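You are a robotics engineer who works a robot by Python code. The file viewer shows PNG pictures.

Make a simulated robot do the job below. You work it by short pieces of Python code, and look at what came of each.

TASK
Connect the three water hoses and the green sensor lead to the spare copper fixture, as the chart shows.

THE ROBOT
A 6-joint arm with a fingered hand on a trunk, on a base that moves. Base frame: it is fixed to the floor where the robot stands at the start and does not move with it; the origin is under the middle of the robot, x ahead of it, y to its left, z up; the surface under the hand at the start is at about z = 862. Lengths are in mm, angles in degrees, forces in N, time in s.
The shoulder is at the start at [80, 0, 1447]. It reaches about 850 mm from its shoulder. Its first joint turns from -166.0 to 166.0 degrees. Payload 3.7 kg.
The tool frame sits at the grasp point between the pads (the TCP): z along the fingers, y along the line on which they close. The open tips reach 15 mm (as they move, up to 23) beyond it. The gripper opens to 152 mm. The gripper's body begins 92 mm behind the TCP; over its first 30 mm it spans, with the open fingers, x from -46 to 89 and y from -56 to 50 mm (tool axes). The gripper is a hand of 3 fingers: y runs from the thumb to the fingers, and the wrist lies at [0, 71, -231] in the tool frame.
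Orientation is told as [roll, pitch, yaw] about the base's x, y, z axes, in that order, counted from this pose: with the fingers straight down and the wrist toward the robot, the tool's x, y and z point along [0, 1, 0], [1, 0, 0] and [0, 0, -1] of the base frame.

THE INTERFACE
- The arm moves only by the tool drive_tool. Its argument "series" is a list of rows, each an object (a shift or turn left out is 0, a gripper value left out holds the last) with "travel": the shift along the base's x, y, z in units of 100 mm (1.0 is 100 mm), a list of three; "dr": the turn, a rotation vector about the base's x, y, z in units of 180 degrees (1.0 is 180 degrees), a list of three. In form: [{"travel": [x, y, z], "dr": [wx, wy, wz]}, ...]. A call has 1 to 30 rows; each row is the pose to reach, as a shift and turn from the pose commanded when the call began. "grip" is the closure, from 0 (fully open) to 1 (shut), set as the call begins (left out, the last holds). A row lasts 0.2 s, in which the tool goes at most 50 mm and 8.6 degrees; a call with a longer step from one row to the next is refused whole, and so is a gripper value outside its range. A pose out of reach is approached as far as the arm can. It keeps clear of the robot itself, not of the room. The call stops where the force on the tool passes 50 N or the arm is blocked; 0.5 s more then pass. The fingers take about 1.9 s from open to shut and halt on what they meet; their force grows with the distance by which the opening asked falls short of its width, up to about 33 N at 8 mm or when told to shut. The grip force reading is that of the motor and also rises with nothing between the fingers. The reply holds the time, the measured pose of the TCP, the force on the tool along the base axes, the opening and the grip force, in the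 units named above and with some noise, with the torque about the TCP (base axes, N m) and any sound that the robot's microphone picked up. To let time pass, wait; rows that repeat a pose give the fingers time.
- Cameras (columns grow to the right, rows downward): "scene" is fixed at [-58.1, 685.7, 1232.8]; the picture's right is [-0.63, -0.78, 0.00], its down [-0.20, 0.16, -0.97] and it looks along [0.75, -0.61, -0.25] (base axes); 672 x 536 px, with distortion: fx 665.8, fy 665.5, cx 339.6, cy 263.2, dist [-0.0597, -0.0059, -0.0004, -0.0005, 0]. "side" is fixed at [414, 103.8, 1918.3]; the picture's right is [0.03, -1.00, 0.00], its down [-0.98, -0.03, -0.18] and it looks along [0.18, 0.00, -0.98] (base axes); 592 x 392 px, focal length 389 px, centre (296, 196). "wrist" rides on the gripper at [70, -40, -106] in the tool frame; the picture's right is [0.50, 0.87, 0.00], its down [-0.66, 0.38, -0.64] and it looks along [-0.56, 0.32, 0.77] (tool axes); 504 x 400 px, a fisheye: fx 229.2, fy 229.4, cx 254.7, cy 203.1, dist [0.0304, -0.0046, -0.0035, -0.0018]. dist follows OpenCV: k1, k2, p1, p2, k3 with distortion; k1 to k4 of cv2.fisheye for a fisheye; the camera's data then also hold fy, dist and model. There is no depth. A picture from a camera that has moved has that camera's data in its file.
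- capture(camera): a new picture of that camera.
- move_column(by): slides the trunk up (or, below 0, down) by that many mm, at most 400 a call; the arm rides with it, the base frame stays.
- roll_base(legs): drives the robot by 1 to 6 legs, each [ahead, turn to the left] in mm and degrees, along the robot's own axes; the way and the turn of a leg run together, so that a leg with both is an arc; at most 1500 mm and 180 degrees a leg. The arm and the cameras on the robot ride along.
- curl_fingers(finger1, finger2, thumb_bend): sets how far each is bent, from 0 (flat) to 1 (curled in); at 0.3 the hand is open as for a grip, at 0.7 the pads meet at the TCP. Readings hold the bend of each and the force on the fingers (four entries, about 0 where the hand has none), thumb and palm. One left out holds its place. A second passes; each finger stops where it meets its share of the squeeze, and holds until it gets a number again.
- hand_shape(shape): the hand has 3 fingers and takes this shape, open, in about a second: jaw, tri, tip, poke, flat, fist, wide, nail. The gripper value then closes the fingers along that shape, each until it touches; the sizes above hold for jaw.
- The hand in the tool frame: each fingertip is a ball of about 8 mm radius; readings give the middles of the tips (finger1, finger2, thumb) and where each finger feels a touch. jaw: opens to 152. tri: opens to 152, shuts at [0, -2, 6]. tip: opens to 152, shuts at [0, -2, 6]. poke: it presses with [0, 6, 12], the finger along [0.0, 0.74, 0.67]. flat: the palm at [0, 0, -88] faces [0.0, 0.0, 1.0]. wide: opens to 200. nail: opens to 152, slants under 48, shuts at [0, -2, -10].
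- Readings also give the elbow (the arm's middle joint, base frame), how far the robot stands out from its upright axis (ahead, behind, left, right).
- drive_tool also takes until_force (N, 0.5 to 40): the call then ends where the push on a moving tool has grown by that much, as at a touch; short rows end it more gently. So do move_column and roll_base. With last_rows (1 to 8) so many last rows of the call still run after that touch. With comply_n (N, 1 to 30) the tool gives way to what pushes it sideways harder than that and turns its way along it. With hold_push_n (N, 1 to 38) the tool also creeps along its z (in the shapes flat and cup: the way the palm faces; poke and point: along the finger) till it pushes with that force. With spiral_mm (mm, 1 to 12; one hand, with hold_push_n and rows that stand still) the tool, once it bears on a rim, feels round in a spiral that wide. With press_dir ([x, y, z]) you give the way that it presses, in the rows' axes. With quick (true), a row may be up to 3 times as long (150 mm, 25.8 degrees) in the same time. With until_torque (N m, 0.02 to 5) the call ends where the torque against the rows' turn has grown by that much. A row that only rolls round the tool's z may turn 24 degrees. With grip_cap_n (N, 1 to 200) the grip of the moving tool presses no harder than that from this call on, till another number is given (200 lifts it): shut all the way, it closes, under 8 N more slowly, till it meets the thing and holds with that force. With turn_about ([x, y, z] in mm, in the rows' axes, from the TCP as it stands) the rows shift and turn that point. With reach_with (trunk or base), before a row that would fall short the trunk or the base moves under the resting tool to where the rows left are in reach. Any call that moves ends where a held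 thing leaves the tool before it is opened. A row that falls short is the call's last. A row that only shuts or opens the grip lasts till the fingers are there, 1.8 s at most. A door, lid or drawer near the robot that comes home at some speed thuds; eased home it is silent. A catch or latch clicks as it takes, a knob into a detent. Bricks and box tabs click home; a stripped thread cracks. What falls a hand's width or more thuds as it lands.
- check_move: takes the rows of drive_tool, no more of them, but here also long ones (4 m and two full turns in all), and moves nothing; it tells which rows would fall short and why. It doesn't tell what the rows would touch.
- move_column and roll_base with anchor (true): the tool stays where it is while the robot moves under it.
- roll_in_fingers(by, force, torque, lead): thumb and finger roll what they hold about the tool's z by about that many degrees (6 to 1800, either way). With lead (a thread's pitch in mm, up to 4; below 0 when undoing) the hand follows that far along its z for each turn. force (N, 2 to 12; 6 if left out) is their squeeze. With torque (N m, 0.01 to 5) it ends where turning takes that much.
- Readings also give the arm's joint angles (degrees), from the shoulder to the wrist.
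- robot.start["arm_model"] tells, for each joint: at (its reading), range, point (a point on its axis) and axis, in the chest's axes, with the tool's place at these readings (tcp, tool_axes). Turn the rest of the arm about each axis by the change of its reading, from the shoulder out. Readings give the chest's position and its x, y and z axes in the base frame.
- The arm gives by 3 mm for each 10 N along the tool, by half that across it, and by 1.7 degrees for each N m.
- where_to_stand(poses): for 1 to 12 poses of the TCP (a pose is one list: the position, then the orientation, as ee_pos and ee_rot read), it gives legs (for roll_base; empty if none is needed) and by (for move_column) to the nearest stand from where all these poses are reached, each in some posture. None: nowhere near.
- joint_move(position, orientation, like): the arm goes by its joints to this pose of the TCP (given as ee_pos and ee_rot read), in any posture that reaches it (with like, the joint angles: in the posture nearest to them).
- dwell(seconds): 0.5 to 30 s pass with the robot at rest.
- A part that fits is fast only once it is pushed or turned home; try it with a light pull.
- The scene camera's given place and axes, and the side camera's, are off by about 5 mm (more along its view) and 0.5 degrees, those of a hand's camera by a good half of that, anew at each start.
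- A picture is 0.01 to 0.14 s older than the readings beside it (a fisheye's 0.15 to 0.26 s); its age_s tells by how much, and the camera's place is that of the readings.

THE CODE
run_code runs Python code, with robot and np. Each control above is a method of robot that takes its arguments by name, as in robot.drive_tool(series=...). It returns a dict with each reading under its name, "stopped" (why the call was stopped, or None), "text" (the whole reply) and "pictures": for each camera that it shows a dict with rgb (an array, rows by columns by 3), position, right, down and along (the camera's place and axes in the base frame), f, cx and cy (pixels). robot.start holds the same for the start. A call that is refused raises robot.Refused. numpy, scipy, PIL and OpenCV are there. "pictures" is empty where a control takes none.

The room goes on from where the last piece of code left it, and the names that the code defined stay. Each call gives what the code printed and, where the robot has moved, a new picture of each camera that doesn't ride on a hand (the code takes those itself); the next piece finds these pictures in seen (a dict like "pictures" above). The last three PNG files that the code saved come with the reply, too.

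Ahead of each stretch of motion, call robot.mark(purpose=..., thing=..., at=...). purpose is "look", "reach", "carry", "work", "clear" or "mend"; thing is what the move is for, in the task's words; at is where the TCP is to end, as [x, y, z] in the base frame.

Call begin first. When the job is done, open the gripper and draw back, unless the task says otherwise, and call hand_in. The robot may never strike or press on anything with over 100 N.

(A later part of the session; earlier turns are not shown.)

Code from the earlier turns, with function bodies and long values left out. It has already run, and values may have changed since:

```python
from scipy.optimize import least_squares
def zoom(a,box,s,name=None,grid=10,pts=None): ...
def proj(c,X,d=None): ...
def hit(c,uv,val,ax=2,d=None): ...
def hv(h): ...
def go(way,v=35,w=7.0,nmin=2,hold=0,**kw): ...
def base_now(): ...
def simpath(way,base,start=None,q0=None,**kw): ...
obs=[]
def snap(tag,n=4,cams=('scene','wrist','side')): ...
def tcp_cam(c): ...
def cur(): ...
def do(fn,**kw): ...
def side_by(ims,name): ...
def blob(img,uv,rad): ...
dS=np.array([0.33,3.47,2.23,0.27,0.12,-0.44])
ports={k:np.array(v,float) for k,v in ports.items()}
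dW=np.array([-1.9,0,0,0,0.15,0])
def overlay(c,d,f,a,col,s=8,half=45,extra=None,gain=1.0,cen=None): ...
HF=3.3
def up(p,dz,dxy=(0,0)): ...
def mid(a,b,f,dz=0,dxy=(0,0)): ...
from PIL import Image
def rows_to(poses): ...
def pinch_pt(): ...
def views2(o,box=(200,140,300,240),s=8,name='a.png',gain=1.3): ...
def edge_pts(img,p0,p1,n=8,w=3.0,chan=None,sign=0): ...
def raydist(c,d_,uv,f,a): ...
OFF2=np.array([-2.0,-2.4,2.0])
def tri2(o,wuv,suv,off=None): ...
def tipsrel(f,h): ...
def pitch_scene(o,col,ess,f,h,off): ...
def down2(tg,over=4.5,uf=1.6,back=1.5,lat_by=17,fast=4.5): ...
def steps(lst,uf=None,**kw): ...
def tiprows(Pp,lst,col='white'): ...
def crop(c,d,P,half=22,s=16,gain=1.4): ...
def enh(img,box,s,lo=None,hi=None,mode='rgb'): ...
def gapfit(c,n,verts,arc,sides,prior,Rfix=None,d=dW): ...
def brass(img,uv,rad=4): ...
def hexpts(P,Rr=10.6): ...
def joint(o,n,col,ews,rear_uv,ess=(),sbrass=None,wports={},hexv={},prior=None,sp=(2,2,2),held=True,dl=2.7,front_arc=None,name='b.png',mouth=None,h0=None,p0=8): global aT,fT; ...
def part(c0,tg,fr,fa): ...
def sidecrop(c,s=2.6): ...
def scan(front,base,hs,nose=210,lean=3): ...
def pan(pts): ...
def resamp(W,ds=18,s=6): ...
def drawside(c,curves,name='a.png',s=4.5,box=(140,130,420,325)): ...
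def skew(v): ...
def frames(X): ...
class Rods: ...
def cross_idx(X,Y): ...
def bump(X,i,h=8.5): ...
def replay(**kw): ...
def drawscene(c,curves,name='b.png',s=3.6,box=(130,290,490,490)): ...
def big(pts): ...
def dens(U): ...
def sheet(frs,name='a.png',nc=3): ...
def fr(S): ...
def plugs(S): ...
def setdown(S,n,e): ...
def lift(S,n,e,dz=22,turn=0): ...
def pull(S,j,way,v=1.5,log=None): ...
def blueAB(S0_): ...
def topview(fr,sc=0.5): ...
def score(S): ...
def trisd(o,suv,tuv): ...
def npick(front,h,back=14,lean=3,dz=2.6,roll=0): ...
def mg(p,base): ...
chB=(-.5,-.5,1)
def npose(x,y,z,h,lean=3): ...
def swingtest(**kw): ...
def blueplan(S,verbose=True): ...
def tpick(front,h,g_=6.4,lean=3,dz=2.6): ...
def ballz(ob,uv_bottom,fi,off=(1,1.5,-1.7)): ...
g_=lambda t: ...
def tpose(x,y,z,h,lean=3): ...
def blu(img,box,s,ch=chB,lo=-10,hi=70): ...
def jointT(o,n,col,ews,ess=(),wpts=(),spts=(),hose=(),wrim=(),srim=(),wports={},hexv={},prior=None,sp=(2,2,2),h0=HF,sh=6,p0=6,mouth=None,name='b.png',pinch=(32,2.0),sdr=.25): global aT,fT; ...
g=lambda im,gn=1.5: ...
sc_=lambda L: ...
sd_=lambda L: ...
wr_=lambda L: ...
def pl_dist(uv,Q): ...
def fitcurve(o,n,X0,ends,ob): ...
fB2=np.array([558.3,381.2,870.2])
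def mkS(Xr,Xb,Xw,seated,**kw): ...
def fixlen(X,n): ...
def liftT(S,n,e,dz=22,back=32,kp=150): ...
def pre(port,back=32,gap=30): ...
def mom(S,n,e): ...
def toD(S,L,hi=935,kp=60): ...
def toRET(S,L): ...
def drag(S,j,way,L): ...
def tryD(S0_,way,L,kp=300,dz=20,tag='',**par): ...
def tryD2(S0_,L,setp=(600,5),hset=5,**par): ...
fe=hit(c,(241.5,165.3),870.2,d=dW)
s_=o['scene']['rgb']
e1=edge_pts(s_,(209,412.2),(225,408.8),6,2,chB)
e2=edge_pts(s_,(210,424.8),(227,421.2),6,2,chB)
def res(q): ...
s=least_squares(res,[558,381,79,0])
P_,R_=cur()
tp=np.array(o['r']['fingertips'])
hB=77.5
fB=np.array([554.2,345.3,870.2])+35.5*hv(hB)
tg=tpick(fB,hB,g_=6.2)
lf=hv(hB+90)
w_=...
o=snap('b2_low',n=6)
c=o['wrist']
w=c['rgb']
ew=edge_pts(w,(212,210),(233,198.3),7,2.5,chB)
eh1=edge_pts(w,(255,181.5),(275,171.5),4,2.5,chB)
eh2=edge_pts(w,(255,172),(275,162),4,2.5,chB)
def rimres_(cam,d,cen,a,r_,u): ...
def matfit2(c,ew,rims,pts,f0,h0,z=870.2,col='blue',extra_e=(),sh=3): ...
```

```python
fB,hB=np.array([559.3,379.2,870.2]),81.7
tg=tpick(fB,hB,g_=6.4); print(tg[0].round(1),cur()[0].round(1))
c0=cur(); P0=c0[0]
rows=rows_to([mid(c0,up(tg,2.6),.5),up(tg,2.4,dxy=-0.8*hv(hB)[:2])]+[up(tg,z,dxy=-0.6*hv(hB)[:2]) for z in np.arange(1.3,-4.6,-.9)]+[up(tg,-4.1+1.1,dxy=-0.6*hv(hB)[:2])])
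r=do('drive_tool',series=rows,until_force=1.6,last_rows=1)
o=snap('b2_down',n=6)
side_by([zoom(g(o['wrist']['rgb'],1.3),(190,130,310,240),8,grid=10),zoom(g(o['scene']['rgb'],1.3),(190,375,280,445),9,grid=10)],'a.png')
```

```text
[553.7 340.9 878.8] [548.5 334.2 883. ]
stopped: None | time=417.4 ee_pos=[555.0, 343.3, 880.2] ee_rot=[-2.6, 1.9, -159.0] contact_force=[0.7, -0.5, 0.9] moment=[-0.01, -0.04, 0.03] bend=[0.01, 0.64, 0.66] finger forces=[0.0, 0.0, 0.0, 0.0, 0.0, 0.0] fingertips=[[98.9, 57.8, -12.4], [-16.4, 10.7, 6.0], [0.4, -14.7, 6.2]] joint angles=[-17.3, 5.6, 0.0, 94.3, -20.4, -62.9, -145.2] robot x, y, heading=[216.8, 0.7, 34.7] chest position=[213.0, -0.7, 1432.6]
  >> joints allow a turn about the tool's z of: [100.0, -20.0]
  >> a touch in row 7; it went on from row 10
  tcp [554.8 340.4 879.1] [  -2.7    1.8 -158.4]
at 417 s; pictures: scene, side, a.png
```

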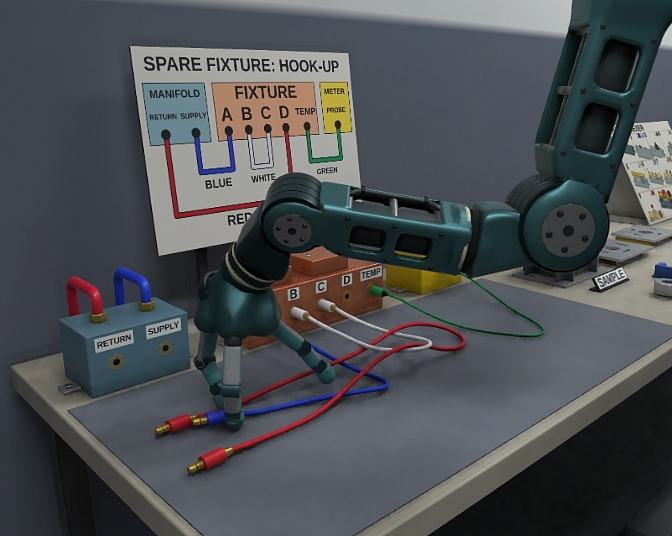

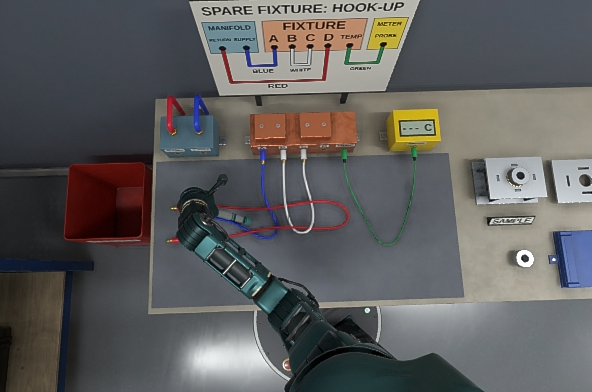

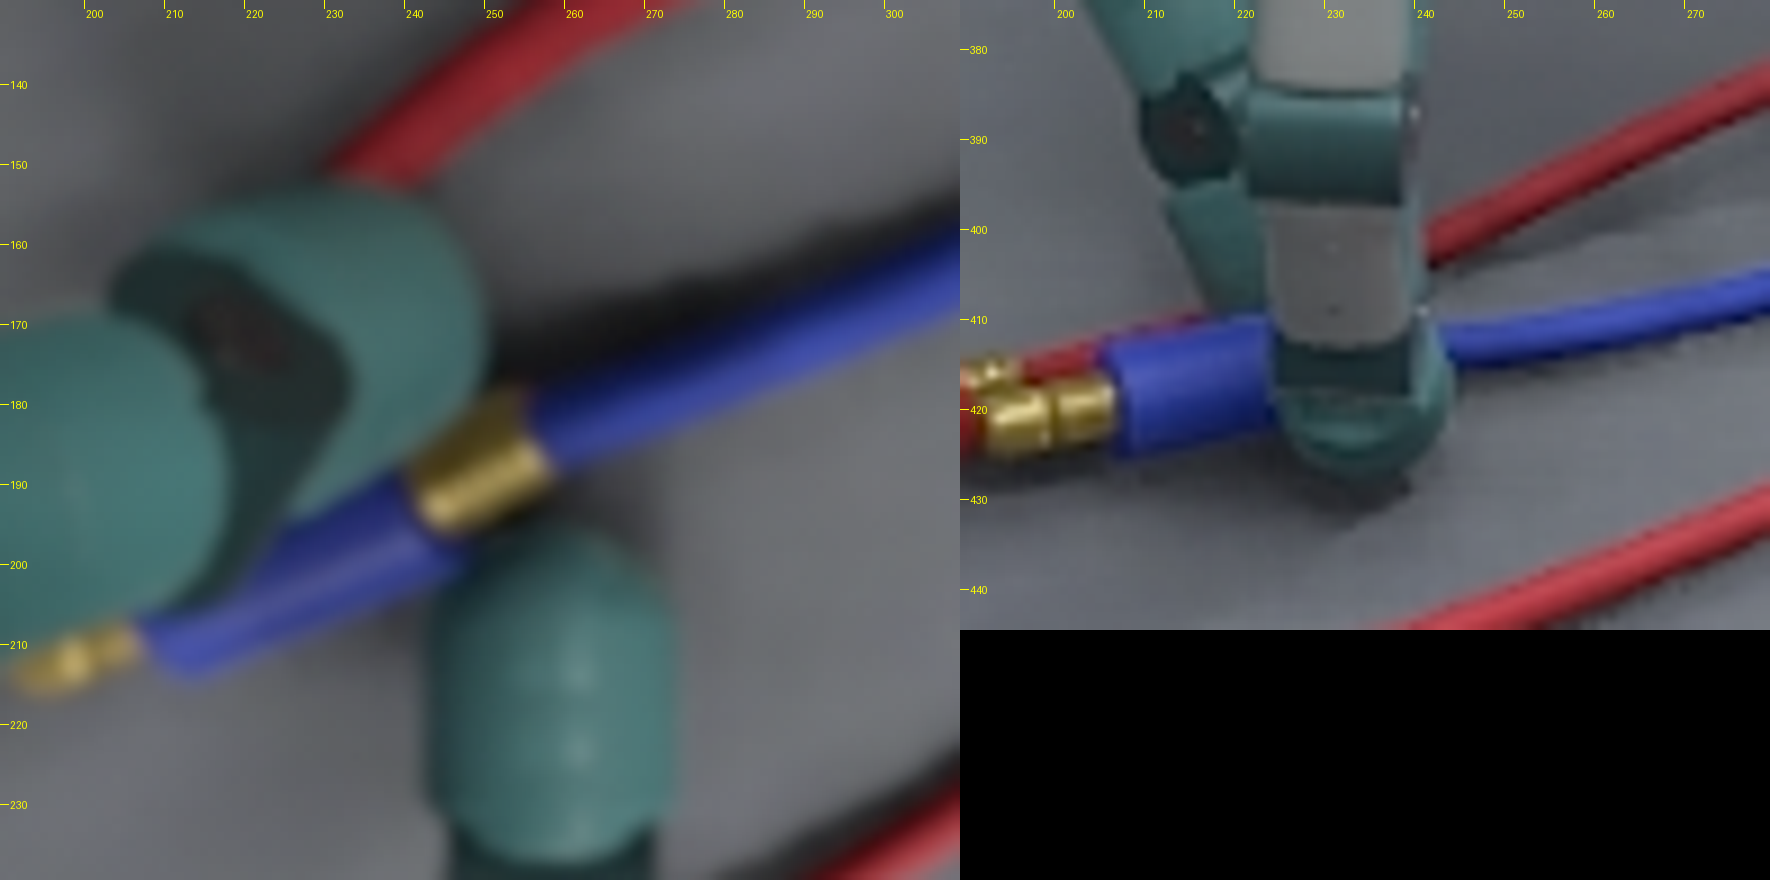

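```python
print([x['tag'] for x in obs[-22:]])
for x in obs[-22:]:
    if 'wrist' in x: print(x['tag'],tcp_cam(x['wrist'])[0].round(1),x['r']['ee_pos'],x['r']['ee_rot'],x['r']['contact_force'],x['r']['bend'])
```

```text
['b1_closed', 'b1_swing', 'b1_set', 'b2_hov', 'b2_down', 'b2_closed', 'b2_set', 'b1_hovR', 'b1_downR', 'b1_closedR', 'b1_pre', 'b1_pre2', 'b1_near', 'b1_in', 'b1_push1', 'b1_push2', 'b1_pull', 'preB2', 'afterA', 'b2_hov', 'b2_low', 'b2_down']
b1_closed [454.5 329.8 879.3] [454.7, 331.7, 878.3] [-2.2, -1.6, -138.4] [0.5, -0.3, 1.0] [0.66, 0.05, 0.67]
b1_swing [601.8 431.7 907.5] [602.5, 431.9, 907.3] [-2.5, -1.1, 146.7] [-0.4, 0.0, -0.1] [0.66, 0.05, 0.67]
b1_set [647.6 383.3 880.7] [648.9, 384.7, 878.7] [-2.8, -1.3, 124.1] [0.1, 0.5, 0.1] [0.63, 0.05, 0.62]
b2_hov [449.9 303.7 909.9] [449.1, 304.8, 910.0] [-2.6, -1.2, -151.1] [-0.6, -0.4, -0.6] [0.63, 0.05, 0.63]
b2_down [448.9 304.7 883. ] [448.6, 304.5, 883.4] [-2.8, -1.3, -151.3] [0.3, -0.4, -0.5] [0.63, 0.05, 0.63]
b2_closed [449.  304.3 882.9] [448.7, 304.3, 883.3] [-2.8, -1.3, -151.3] [1.1, -0.2, 0.3] [0.65, 0.05, 0.68]
b2_set [521.5 378.9 879.4] [522.8, 381.3, 879.6] [-2.3, -1.3, 161.9] [0.0, 0.1, -0.2] [0.66, 0.05, 0.68]
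b1_hovR [640.3 353.  918.3] [640.2, 355.3, 917.7] [-2.6, 1.7, -165.4] [0.0, 0.1, -0.5] [0.01, 0.63, 0.63]
b1_downR [640.5 357.8 878.6] [640.0, 359.4, 877.7] [-2.6, 1.7, -165.4] [-0.4, -0.6, 0.3] [0.01, 0.63, 0.63]
b1_closedR [640.4 357.7 878.3] [640.0, 359.3, 877.4] [-2.7, 1.7, -165.2] [0.0, -0.3, 1.0] [0.01, 0.68, 0.67]
b1_pre [661.7 188.4 903.9] [662.4, 190.0, 902.4] [-2.4, 1.7, 122.9] [0.6, -0.3, 1.0] [0.01, 0.68, 0.67]
b1_pre2 [661.7 188.4 903.9] [662.4, 190.0, 902.4] [-2.4, 1.7, 122.9] [0.6, -0.3, 1.0] [0.01, 0.68, 0.67]
b1_near [669.1 189.9 906.1] [669.5, 191.4, 905.1] [-2.0, 1.2, 124.8] [-0.4, 0.5, -0.4] [0.01, 0.68, 0.67]
b1_in [679.  190.  909.5] [679.8, 190.6, 908.7] [2.1, -1.4, 126.6] [-3.3, 0.5, -1.5] [0.01, 0.68, 0.67]
b1_push1 [687.3 189.4 911.3] [687.3, 191.2, 910.8] [2.6, -1.6, 126.6] [-10.0, 0.0, -0.7] [0.01, 0.68, 0.67]
b1_push2 [693.2 191.4 912.9] [692.5, 192.9, 912.2] [3.0, -1.6, 126.4] [-17.6, -2.8, 3.7] [0.01, 0.69, 0.7]
b1_pull [687.7 191.2 912. ] [688.1, 192.7, 914.0] [2.0, -1.3, 126.6] [-0.2, -1.2, 2.8] [0.01, 0.68, 0.7]
preB2 [687.7 191.2 912. ] [688.1, 192.7, 914.0] [2.0, -1.3, 126.6] [-0.2, -1.2, 2.8] [0.01, 0.68, 0.7]
afterA [658.8 196.5 956.3] [658.2, 196.9, 956.3] [2.0, -1.3, 126.6] [0.2, 0.4, -1.3] [0.01, 0.63, 0.63]
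b2_hov [550.  330.6 908.1] [548.6, 333.0, 908.3] [-2.4, 1.5, -161.6] [-0.5, 0.4, -0.2] [0.01, 0.63, 0.63]
b2_low [548.5 334.2 883. ] [548.8, 336.2, 882.3] [-2.4, 1.5, -162.5] [-0.5, 0.5, 0.2] [0.01, 0.64, 0.66]
b2_down [554.8 340.4 879.1] [555.0, 343.3, 880.2] [-2.6, 1.9, -159.0] [0.7, -0.5, 0.9] [0.01, 0.64, 0.66]
at 417 s; pictures: none, as the robot has not moved
```

```python
r=do('curl_fingers',finger2=0.697,thumb_bend=0.697)
o=snap('b2_closedR',n=6)
side_by([zoom(g(o['wrist']['rgb'],1.3),(190,130,310,240),8,grid=10),zoom(g(o['scene']['rgb'],1.3),(190,375,280,445),9,grid=10)],'a.png')
x=[x for x in obs if x['tag']=='b1_closedR'][-1]; print(x['r']['touch'],x['r']['fingertips'],x['r']['finger forces'])
```

```text
stopped: None | time=418.7 ee_pos=[554.9, 343.6, 880.5] ee_rot=[-2.6, 1.9, -158.9] contact_force=[-0.8, 1.4, -0.5] mean force=[-0.02, 0.2, 0.79] moment=[-0.01, 0.02, 0.02] bend=[0.01, 0.69, 0.69] finger forces=[0.0, 5.5, 0.0, 0.0, 4.9, 0.0] fingertips=[[98.9, 57.8, -12.4], [-9.2, 4.9, 7.3], [0.3, -11.7, 5.3]] joint angles=[-17.3, 5.7, 0.0, 94.4, -20.4, -63.0, -145.2] robot x, y, heading=[216.8, 0.7, 34.7] chest position=[212.8, -0.7, 1432.7]
  >> touch: [-, [-7.2, 0.0, 9.0], [-3.1, -7.4, 8.6]]
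  tcp [554.7 340.6 879.4] [  -2.7    1.8 -158.4]
[None, [-8.3, 0.1, 8.4], [-2.7, -6.8, 7.2]] [[98.9, 57.8, -12.4], [-10.1, 5.5, 7.3], [-0.1, -11.2, 4.8]] [0.1, 7.9, 0.0, 0.0, 6.8, 0.1]
at 419 s; pictures: scene, side, a.png
```

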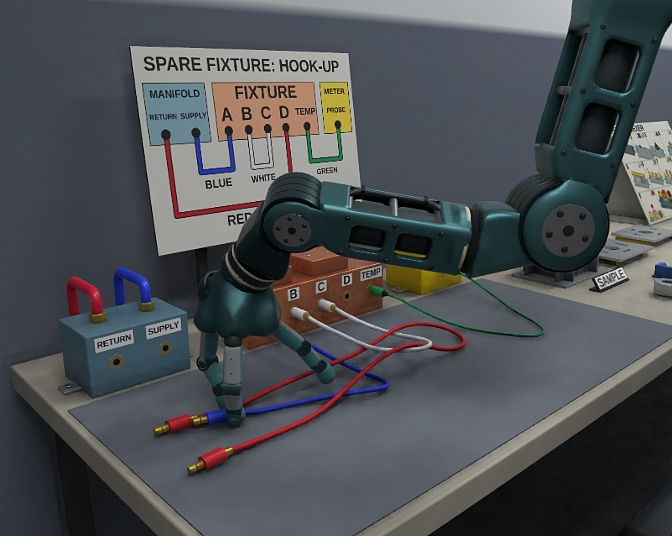

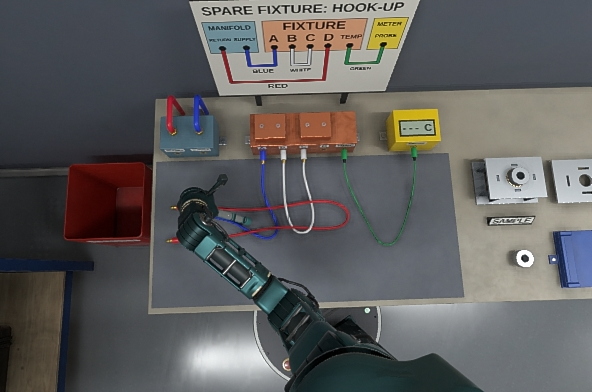

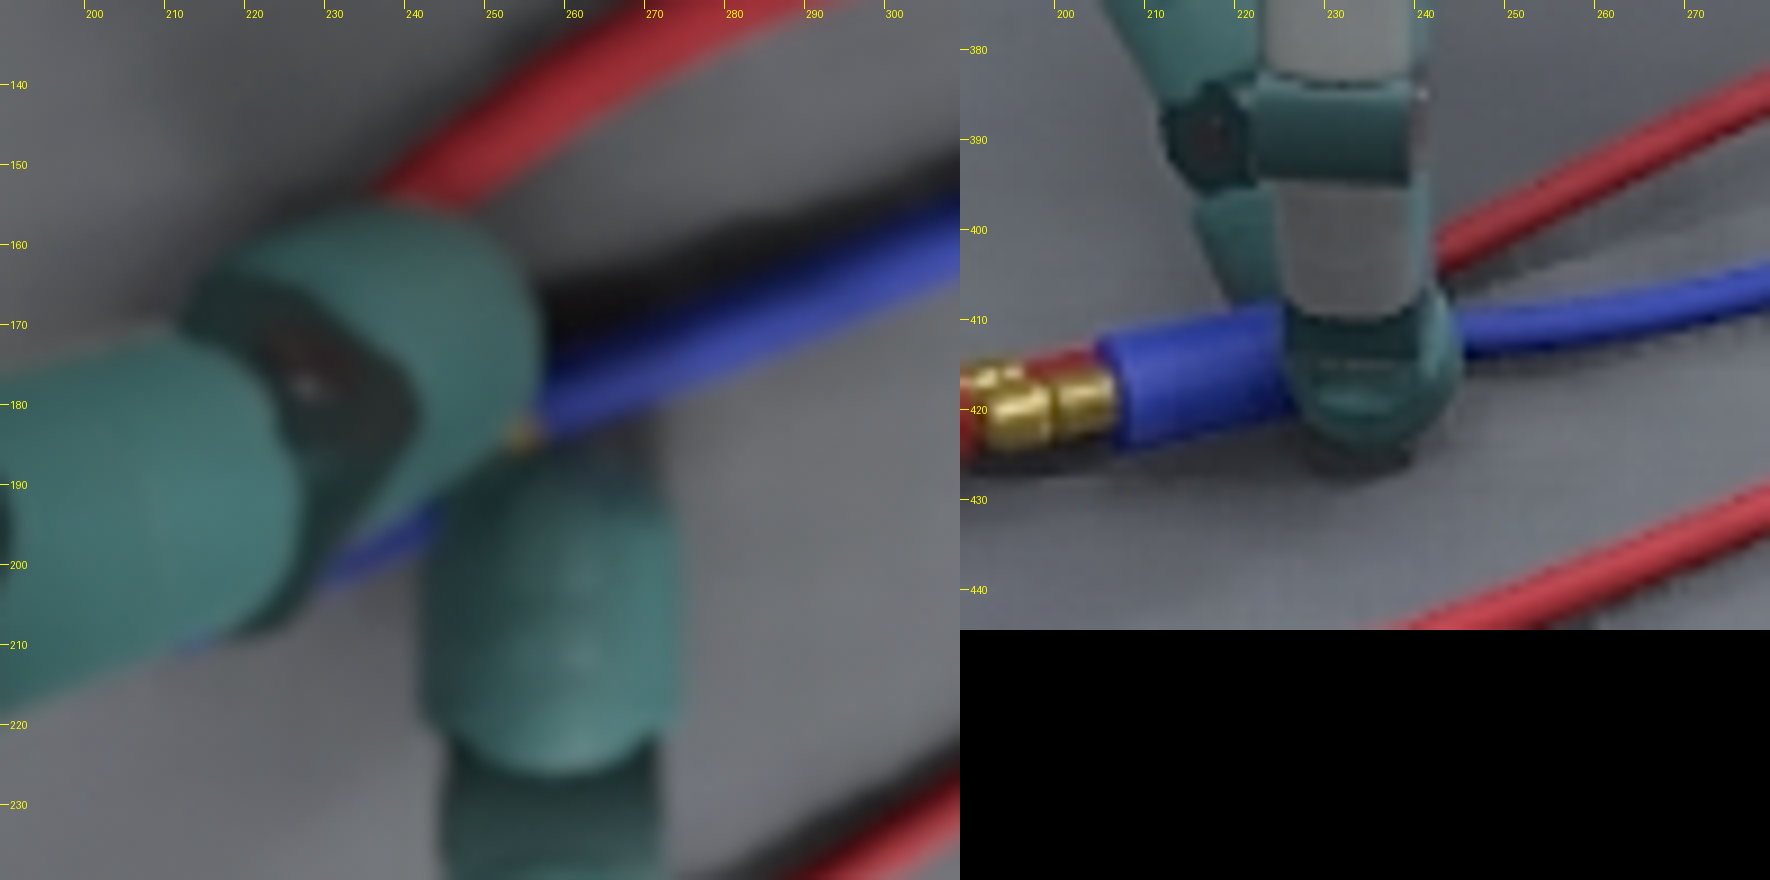

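```python
robot.mark(purpose='mend',thing='grip on the second blue plug',at=(cur()[0]-[0,0,1.2]).round(0).tolist())
r=do('curl_fingers',finger2=0.662,thumb_bend=0.665)
r=do('drive_tool',series=[{'travel':[0,0,-0.006]},{'travel':[0,0,-0.011]},{'travel':[0,0,-0.011]},{'travel':[0,0,-0.011]}])
r=do('curl_fingers',finger2=0.697,thumb_bend=0.697)
o=snap('b2_closedR2',n=6)
side_by([zoom(g(o['wrist']['rgb'],1.3),(190,130,310,240),8,grid=10),zoom(g(o['scene']['rgb'],1.3),(190,375,280,445),9,grid=10)],'a.png')
```

```text
stopped: None | time=419.7 ee_pos=[555.0, 343.4, 880.2] ee_rot=[-2.6, 1.9, -158.9] contact_force=[-0.3, 0.3, 0.9] mean force=[0.0, -0.14, 0.17] moment=[0.02, 0.01, 0.0] bend=[0.01, 0.66, 0.66] finger forces=[0.0, 0.1, 0.1, 0.0, 0.1, 0.0] fingertips=[[98.9, 57.8, -12.4], [-14.3, 7.7, 6.0], [-0.4, -16.3, 5.9]] joint angles=[-17.3, 5.6, 0.0, 94.3, -20.4, -62.9, -145.2] robot x, y, heading=[216.8, 0.7, 34.7] chest position=[212.9, -0.8, 1432.7]
  tcp [554.9 340.4 879.1] [  -2.7    1.8 -158.4]
stopped: None | time=420.6 ee_pos=[556.5, 343.8, 878.7] ee_rot=[-2.6, 1.9, -158.9] contact_force=[0.5, 0.4, 0.0] mean force=[0.1, -0.18, -0.16] moment=[0.01, -0.02, 0.0] bend=[0.01, 0.66, 0.66] finger forces=[0.1, 0.1, 0.1, 0.0, 0.0, 0.0] fingertips=[[98.9, 57.8, -12.4], [-14.3, 7.7, 6.0], [-0.4, -16.3, 5.9]] joint angles=[-17.3, 5.6, 0.0, 94.1, -20.5, -62.7, -145.1] robot x, y, heading=[216.8, 0.7, 34.7] chest position=[212.9, -0.8, 1432.7]
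  >> joints allow a turn about the tool's z of: [100.0, -20.0]
  tcp [555.1 341.1 878.8] [  -2.6    1.8 -158.6]
stopped: None | time=422.0 ee_pos=[556.1, 343.6, 878.4] ee_rot=[-2.7, 2.0, -158.9] contact_force=[0.4, 0.4, 1.2] mean force=[0.34, 0.25, 0.9] moment=[-0.03, 0.02, -0.01] bend=[0.01, 0.68, 0.68] finger forces=[0.0, 7.5, 0.0, 0.0, 7.1, 0.1] fingertips=[[98.9, 57.8, -12.4], [-9.9, 5.5, 7.4], [0.2, -10.9, 5.5]] joint angles=[-17.4, 5.5, 0.0, 94.2, -20.5, -62.7, -145.1] robot x, y, heading=[216.8, 0.7, 34.7] chest position=[213.0, -0.6, 1432.7]
  >> touch: [-, [-7.6, 0.9, 8.5], [-3.2, -6.8, 7.5]]
  tcp [554.7 340.9 878.5] [  -2.7    1.8 -158.6]
at 422 s; pictures: scene, side, a.png
```

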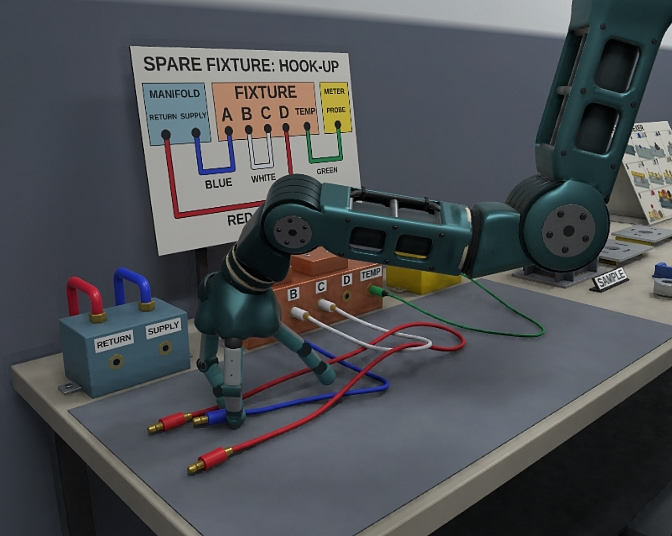

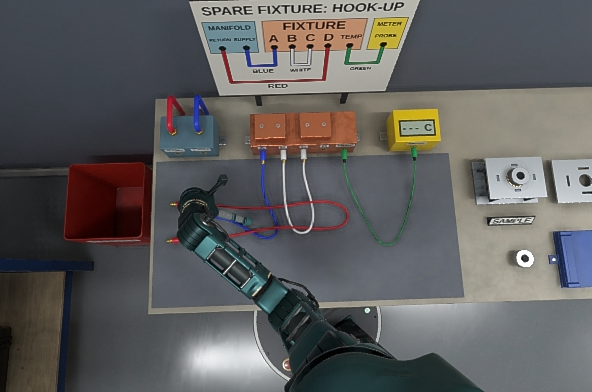

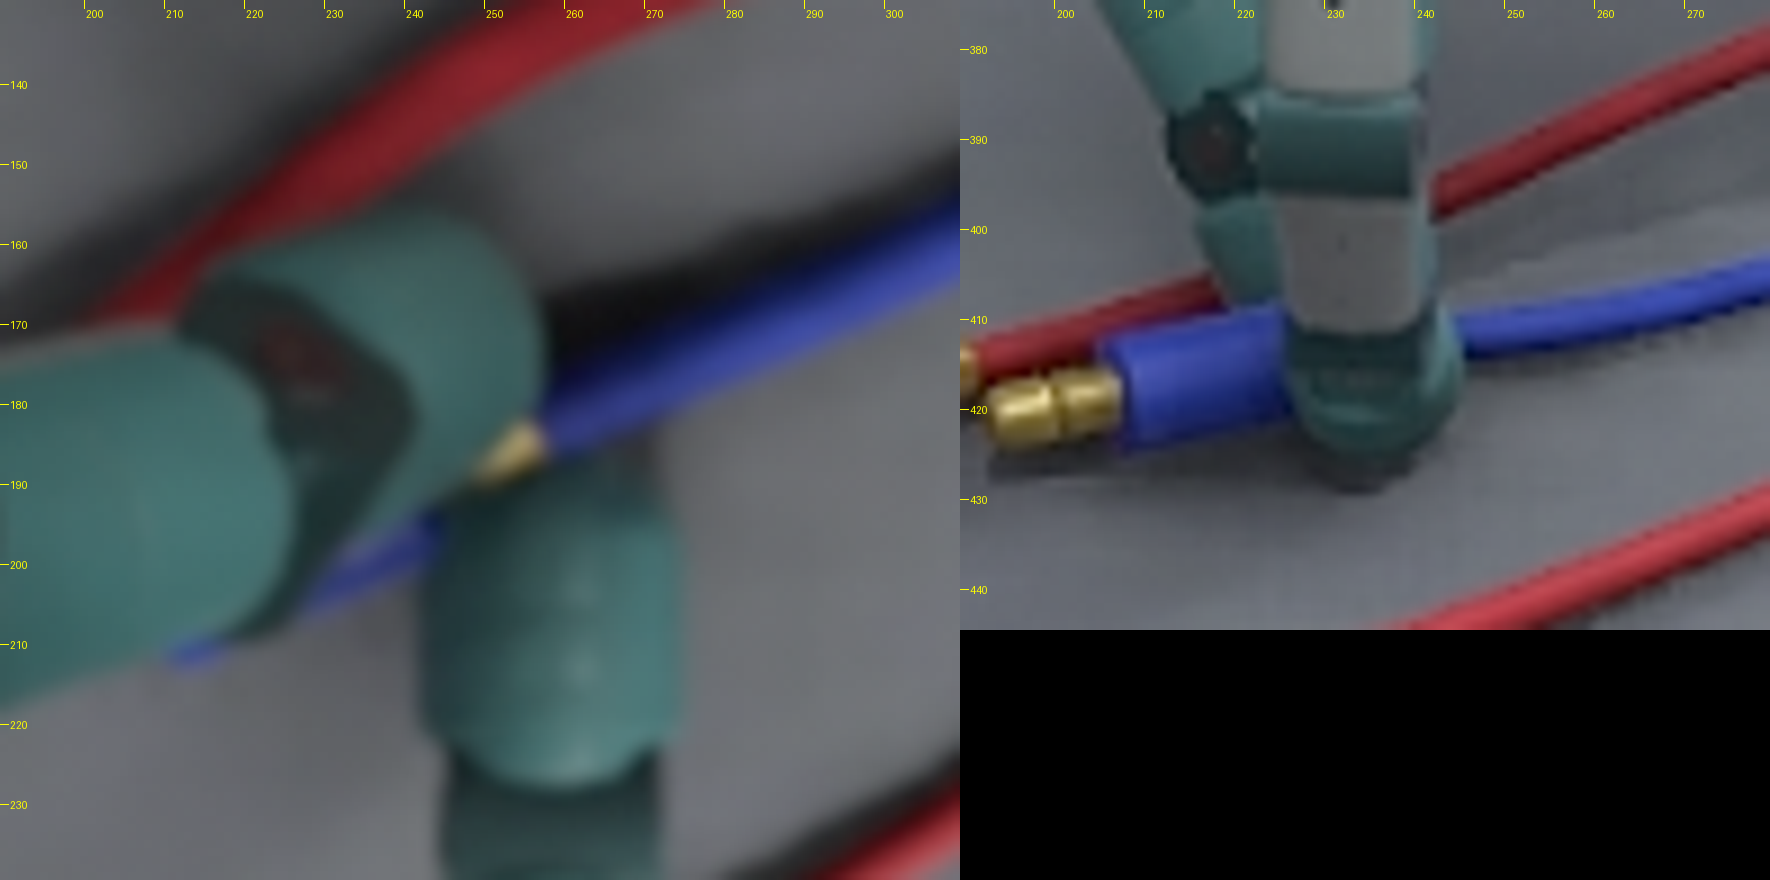

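```python
c=o['wrist']; w=c['rgb']
ew=edge_pts(w,(229,205.8),(240,200.3),5,2.5,chB); print(ew.round(1))
f,h=matfit2(c,ew,[(0,7.5,(213,213.2),.5),(0,7.5,(210,212),.8),(35.5,4.2,(258,185),.7)],[],fB,hB,z=870.8)
P_,R_=tcp_cam(c); fT=R_.T@(f-P_); aT=R_.T@hv(h); fT_pick,aT_pick=fT.copy(),aT.copy(); print(fT,aT,'nose',np.degrees(np.arctan2(aT[1],aT[0]))%360)
PS=ports['SUP']+np.array([-1,-2.3,2.0])
pS=PS-hv(HF)*(16+31.5+14)
c0=cur()
way=[up(c0,12),up(c0,22,dxy=(6,0)),tpose(582,347,900,57),tpose(620,347,902,26),tpose(*(pS+[0,0,-1.5]),0.5)]
print(simpath(way,base_now(),v=16,w=5.5)[0])
robot.mark(purpose='carry',thing='blue hose plug to SUPPLY',at=way[-1][0].round(0).tolist())
r=go(way,v=16,w=5.5)
o=snap('b2_pre',n=6)
views2(o,box=(160,150,280,250),s=8)
```

```text
[[229.5 206.9]
 [232.2 205.3]
 [234.9 203.9]
 [237.7 202.6]
 [240.5 201.2]]
front [561.6 378.  870.8] heading 83.9 rms 0.50
[-31.6 -19.7   9.8] [-0.9 -0.5  0.1] nose 207.56115877353025
[25, 23, 27, 32, 38, 39, 36, 34, 31, 28, 26, 24, 22, 20, 18, 17, 16, 16]
stopped: None | time=426.1 ee_pos=[653.8, 350.9, 905.0] ee_rot=[-2.6, 1.6, 119.9] contact_force=[-0.1, -0.9, -0.8] moment=[-0.03, 0.0, 0.04] bend=[0.01, 0.69, 0.68] finger forces=[0.0, 7.9, 0.1, 0.0, 7.3, 0.0] fingertips=[[98.9, 57.8, -12.4], [-8.8, 5.8, 5.2], [0.2, -10.9, 5.5]] joint angles=[-14.2, 36.3, 0.0, 51.5, -40.3, -98.6, -72.8] robot x, y, heading=[216.8, 0.7, 34.7] chest position=[213.3, -0.8, 1432.7]
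  >> touch: [-, [-9.7, 0.2, 7.9], [-2.7, -6.0, 8.1]]
  >> joints allow a turn about the tool's z of: [40.0, -90.0]
  tcp [652.1 349.6 905. ] [ -2.6   1.5 120.4]
at 426 s; pictures: scene, side, b.png, a.png
```

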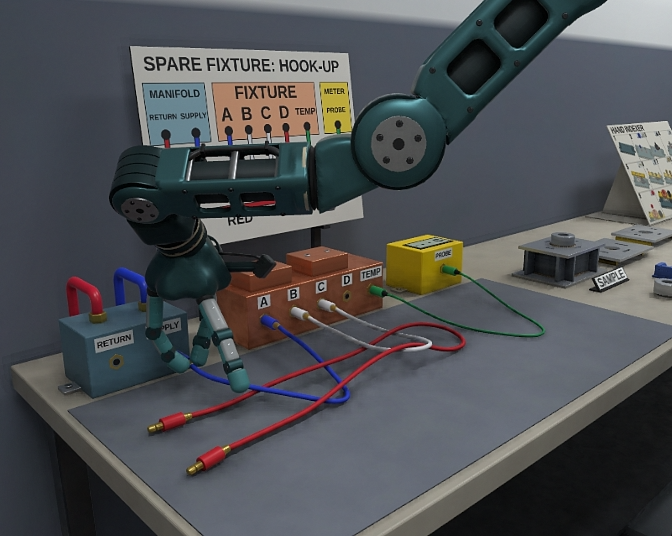

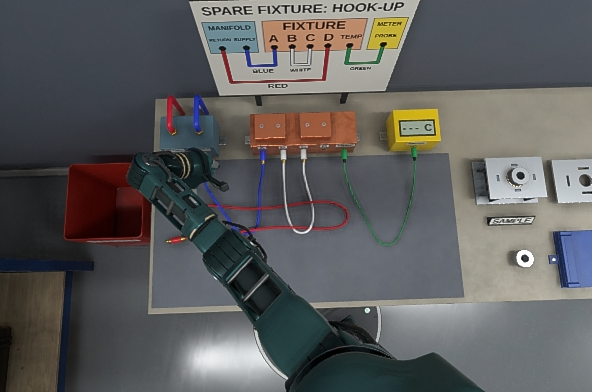

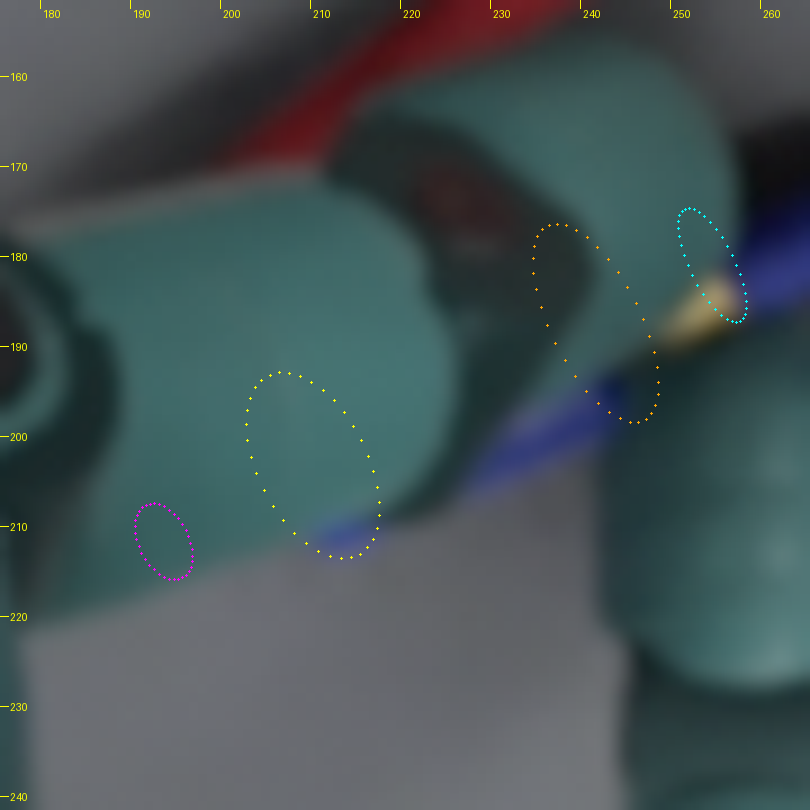

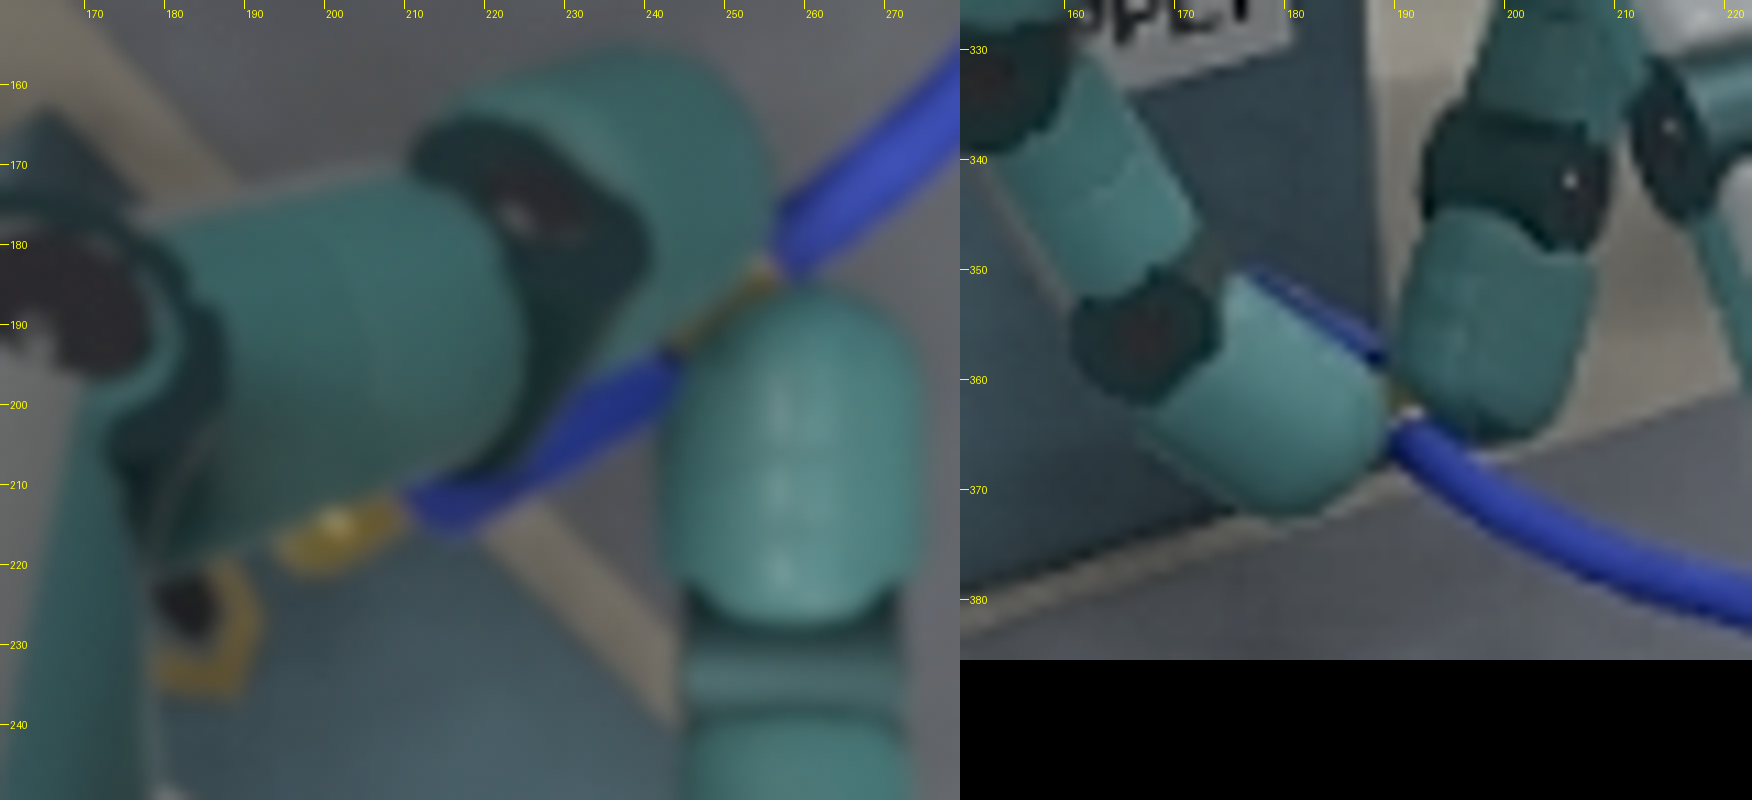

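```python
w=o['wrist']['rgb']; s_=o['scene']['rgb']
side_by([zoom(g(w),(172,190,252,242),12,grid=5),zoom(g(s_),(160,338,205,375),18,grid=5)],'a.png')
ew=edge_pts(w,(219,215),(240,202.5),8,2.5,chB); print(ew.round(1))
es=edge_pts(s_,(178,349.6),(187,355),6,2,chB); print(es.round(1))
en=edge_pts(w,(201,221),(208,217.5),4,2.5,(1,1,-2)); print(en.round(1))
print(blob(w,(183,225),4.5))
print(proj(o['wrist'],hexpts(PS),dW).round(1),proj(o['wrist'],PS,dW))
```

```text
[[219.2 215.4]
 [222.4 213.9]
 [225.5 212.2]
 [228.4 210.3]
 [231.3 208.4]
 [234.3 206.5]
 [237.2 204.6]
 [240.2 202.8]]
[[178.1 349.5]
 [179.9 350.6]
 [181.6 351.7]
 [183.4 352.8]
 [185.2 353.9]
 [187.  355. ]]
[[200.9 220.8]
 [203.2 219.6]
 [205.6 218.4]
 [207.8 217. ]]
[182.9 225.1]
[[188.3 235.9]
 [177.5 234.1]
 [170.4 220.7]
 [174.8 210.3]
 [185.2 213.1]
 [191.6 225.4]] [[181.4 223.2]]
at 426 s; pictures: a.png
```

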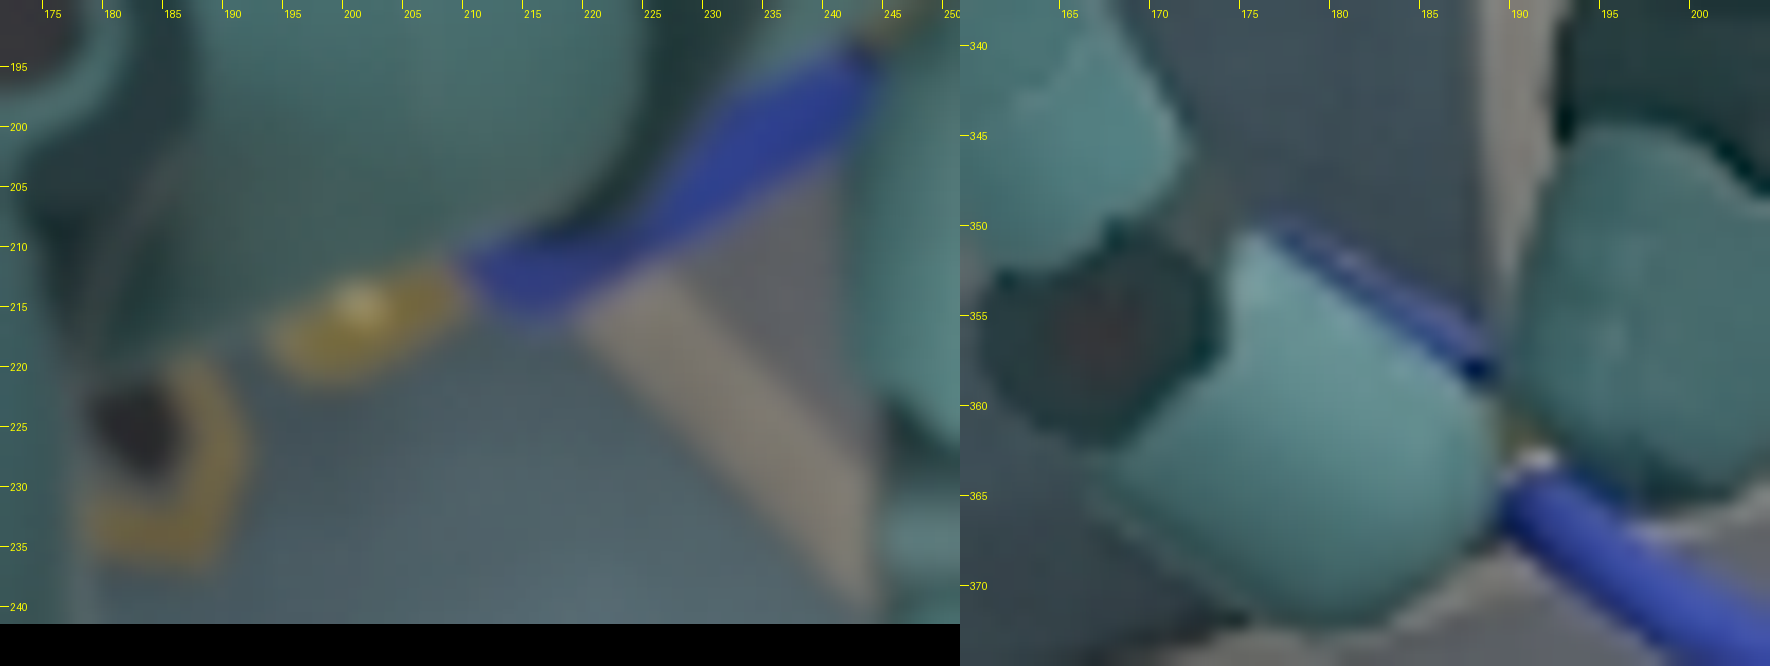

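```python
KS=dict(ess=[es],spts=[(35.4,(191.2,364.6),0.6)],wrim=[(0,7.5,(216,217),0.5),(0,7.5,(211,214),0.6),(35.4,4.2,(257.5,184),.8),(-14.5,4.2,(199,221.6),.6),(-16,3.2,(193.8,217.8),.8)],wpts=[(35.4,(256.3,180.3),1.0)],srim=[(0,7.5,(176.3,349.0),0.5)],wports={'SUP':((182.4,224.3),0.8)},hexv={'SUP':[(189.2,237),(192.6,226.3)]},prior=np.array([-1,-2.3,2.0]),sp=(2,2,2))
f,a,P1=jointT(o,'SUP','blue',[ew],h0=6,sh=5,p0=4,**KS)
print([round(raydist(o['wrist'],dW,u,f,a),1) for u in en])
```

```text
offset [-0.9 -1.1  1.7] head 6.3(0.6) pitch 4.5(0.8) bias [0.3 0.2 0.6] dr -0.1 rms 0.56
 tip rel port (depth,left,up) [-13.4   0.8  -0.9] sd [0.7 0.5 0.6] | pinch behind front 30.8 off axis [1.8 1.1]
 rel lean -1.5 nose 204.1
[np.float64(3.8), np.float64(4.0), np.float64(4.1), np.float64(4.1)]
at 426 s; pictures: b.png
```

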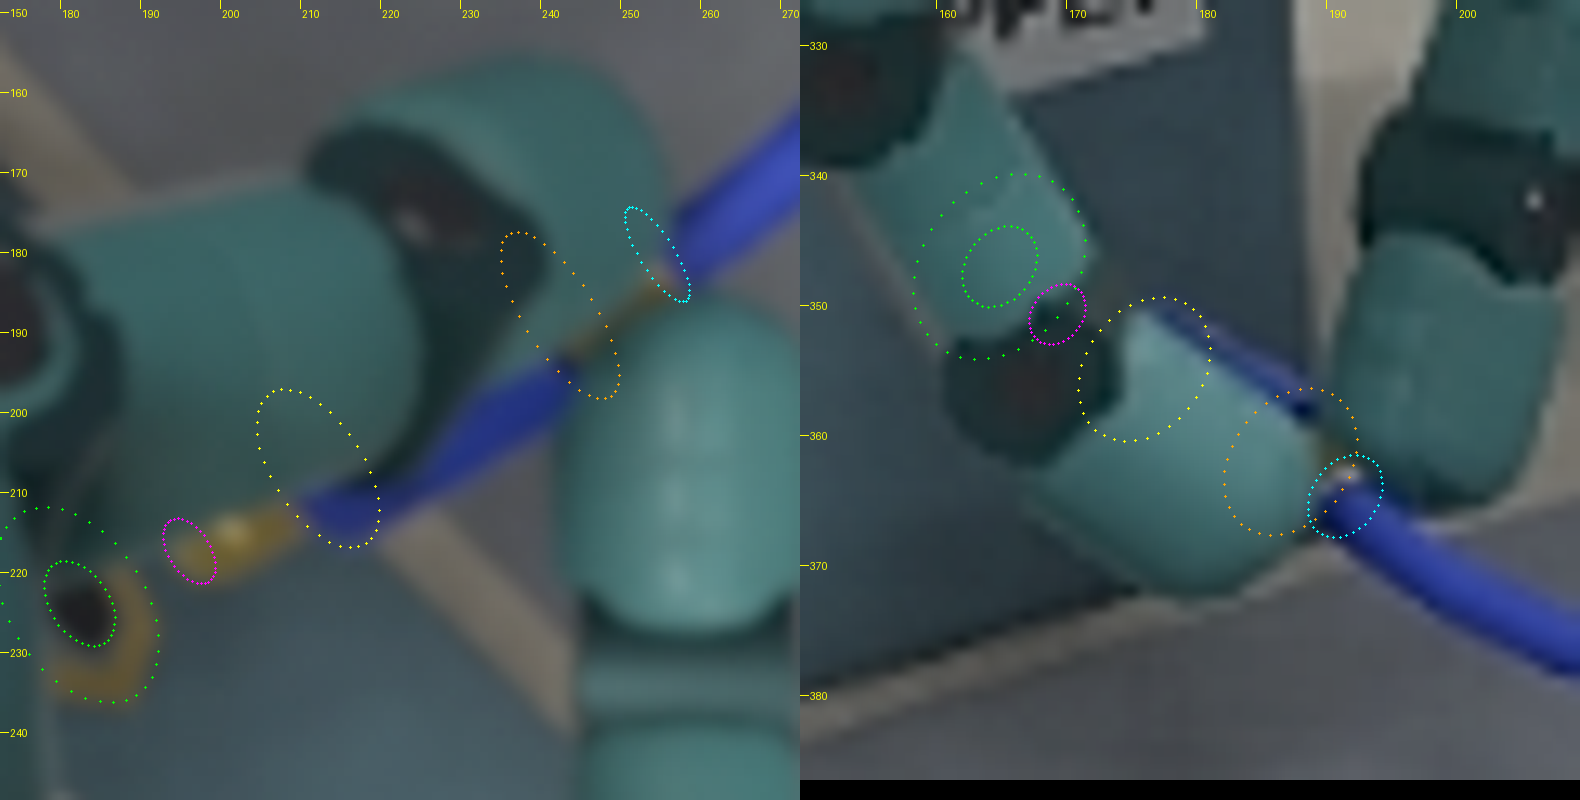

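```python
ps=tiprows(P1,[(-11.3,0.6,-0.6,4.2,5.8),(-8.8,0.3,-0.3,3.8,5.2),(-6.5,0.1,-0.1,3.4,4.7),(-4.8,0,0,3.1,4.4),(-4.2,0,0,3,4.3)],'blue')
r=do('drive_tool',series=rows_to(ps),until_force=3)
o=snap('b2_near',n=6)
w=o['wrist']['rgb']; s_=o['scene']['rgb']
side_by([zoom(g(w),(178,185,262,237),12,grid=5),zoom(g(s_),(156,334,201,371),18,grid=5)],'a.png')
P0_,Rc=cur(); a=Rc@aT; print('head',np.degrees(np.arctan2(a[1],a[0])),'pitch',np.degrees(np.arcsin(a[2])))
T=P0_+Rc@(fT+aT*16)-P1; print(T@hv(HF),T@hv(HF+90),T[2])
ew=edge_pts(w,(219,215),(240,202.5),8,2.5,chB); print(ew.round(1)); print(proj(o['wrist'],hexpts(P1),dW).round(1))
```

```text
stopped: None | time=427.5 ee_pos=[660.6, 352.7, 906.9] ee_rot=[-1.1, 1.3, 118.2] contact_force=[0.4, -0.7, -0.7] moment=[-0.02, -0.01, 0.05] bend=[0.01, 0.69, 0.68] finger forces=[0.0, 7.7, 0.1, 0.1, 7.3, 0.0] fingertips=[[98.9, 57.8, -12.4], [-8.8, 5.8, 5.2], [0.2, -10.9, 5.5]] joint angles=[-13.2, 40.4, 0.0, 44.1, -39.3, -97.6, -71.0] robot x, y, heading=[216.8, 0.7, 34.7] chest position=[213.1, -0.6, 1432.7]
  >> touch: [-, [-9.2, -0.2, 8.5], [-3.2, -7.6, 9.1]]
  >> joints allow a turn about the tool's z of: [20.0, -90.0]
  tcp [660.2 351.1 906.7] [ -1.2   1.2 118.6]
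head 4.522607850603524 pitch 3.068170716584856
-5.422226209993301 0.1770452113094069 -0.4783684459878259
[[219.5 215.9]
 [222.5 214.1]
 [225.5 212.4]
 [228.4 210.4]
 [231.3 208.4]
 [234.3 206.5]
 [237.4 204.9]
 [240.2 202.8]]
[[198.  233.5]
 [187.3 231.5]
 [179.7 218. ]
 [183.6 207.7]
 [194.  210.7]
 [200.9 223. ]]
at 428 s; pictures: scene, side, a.png
```

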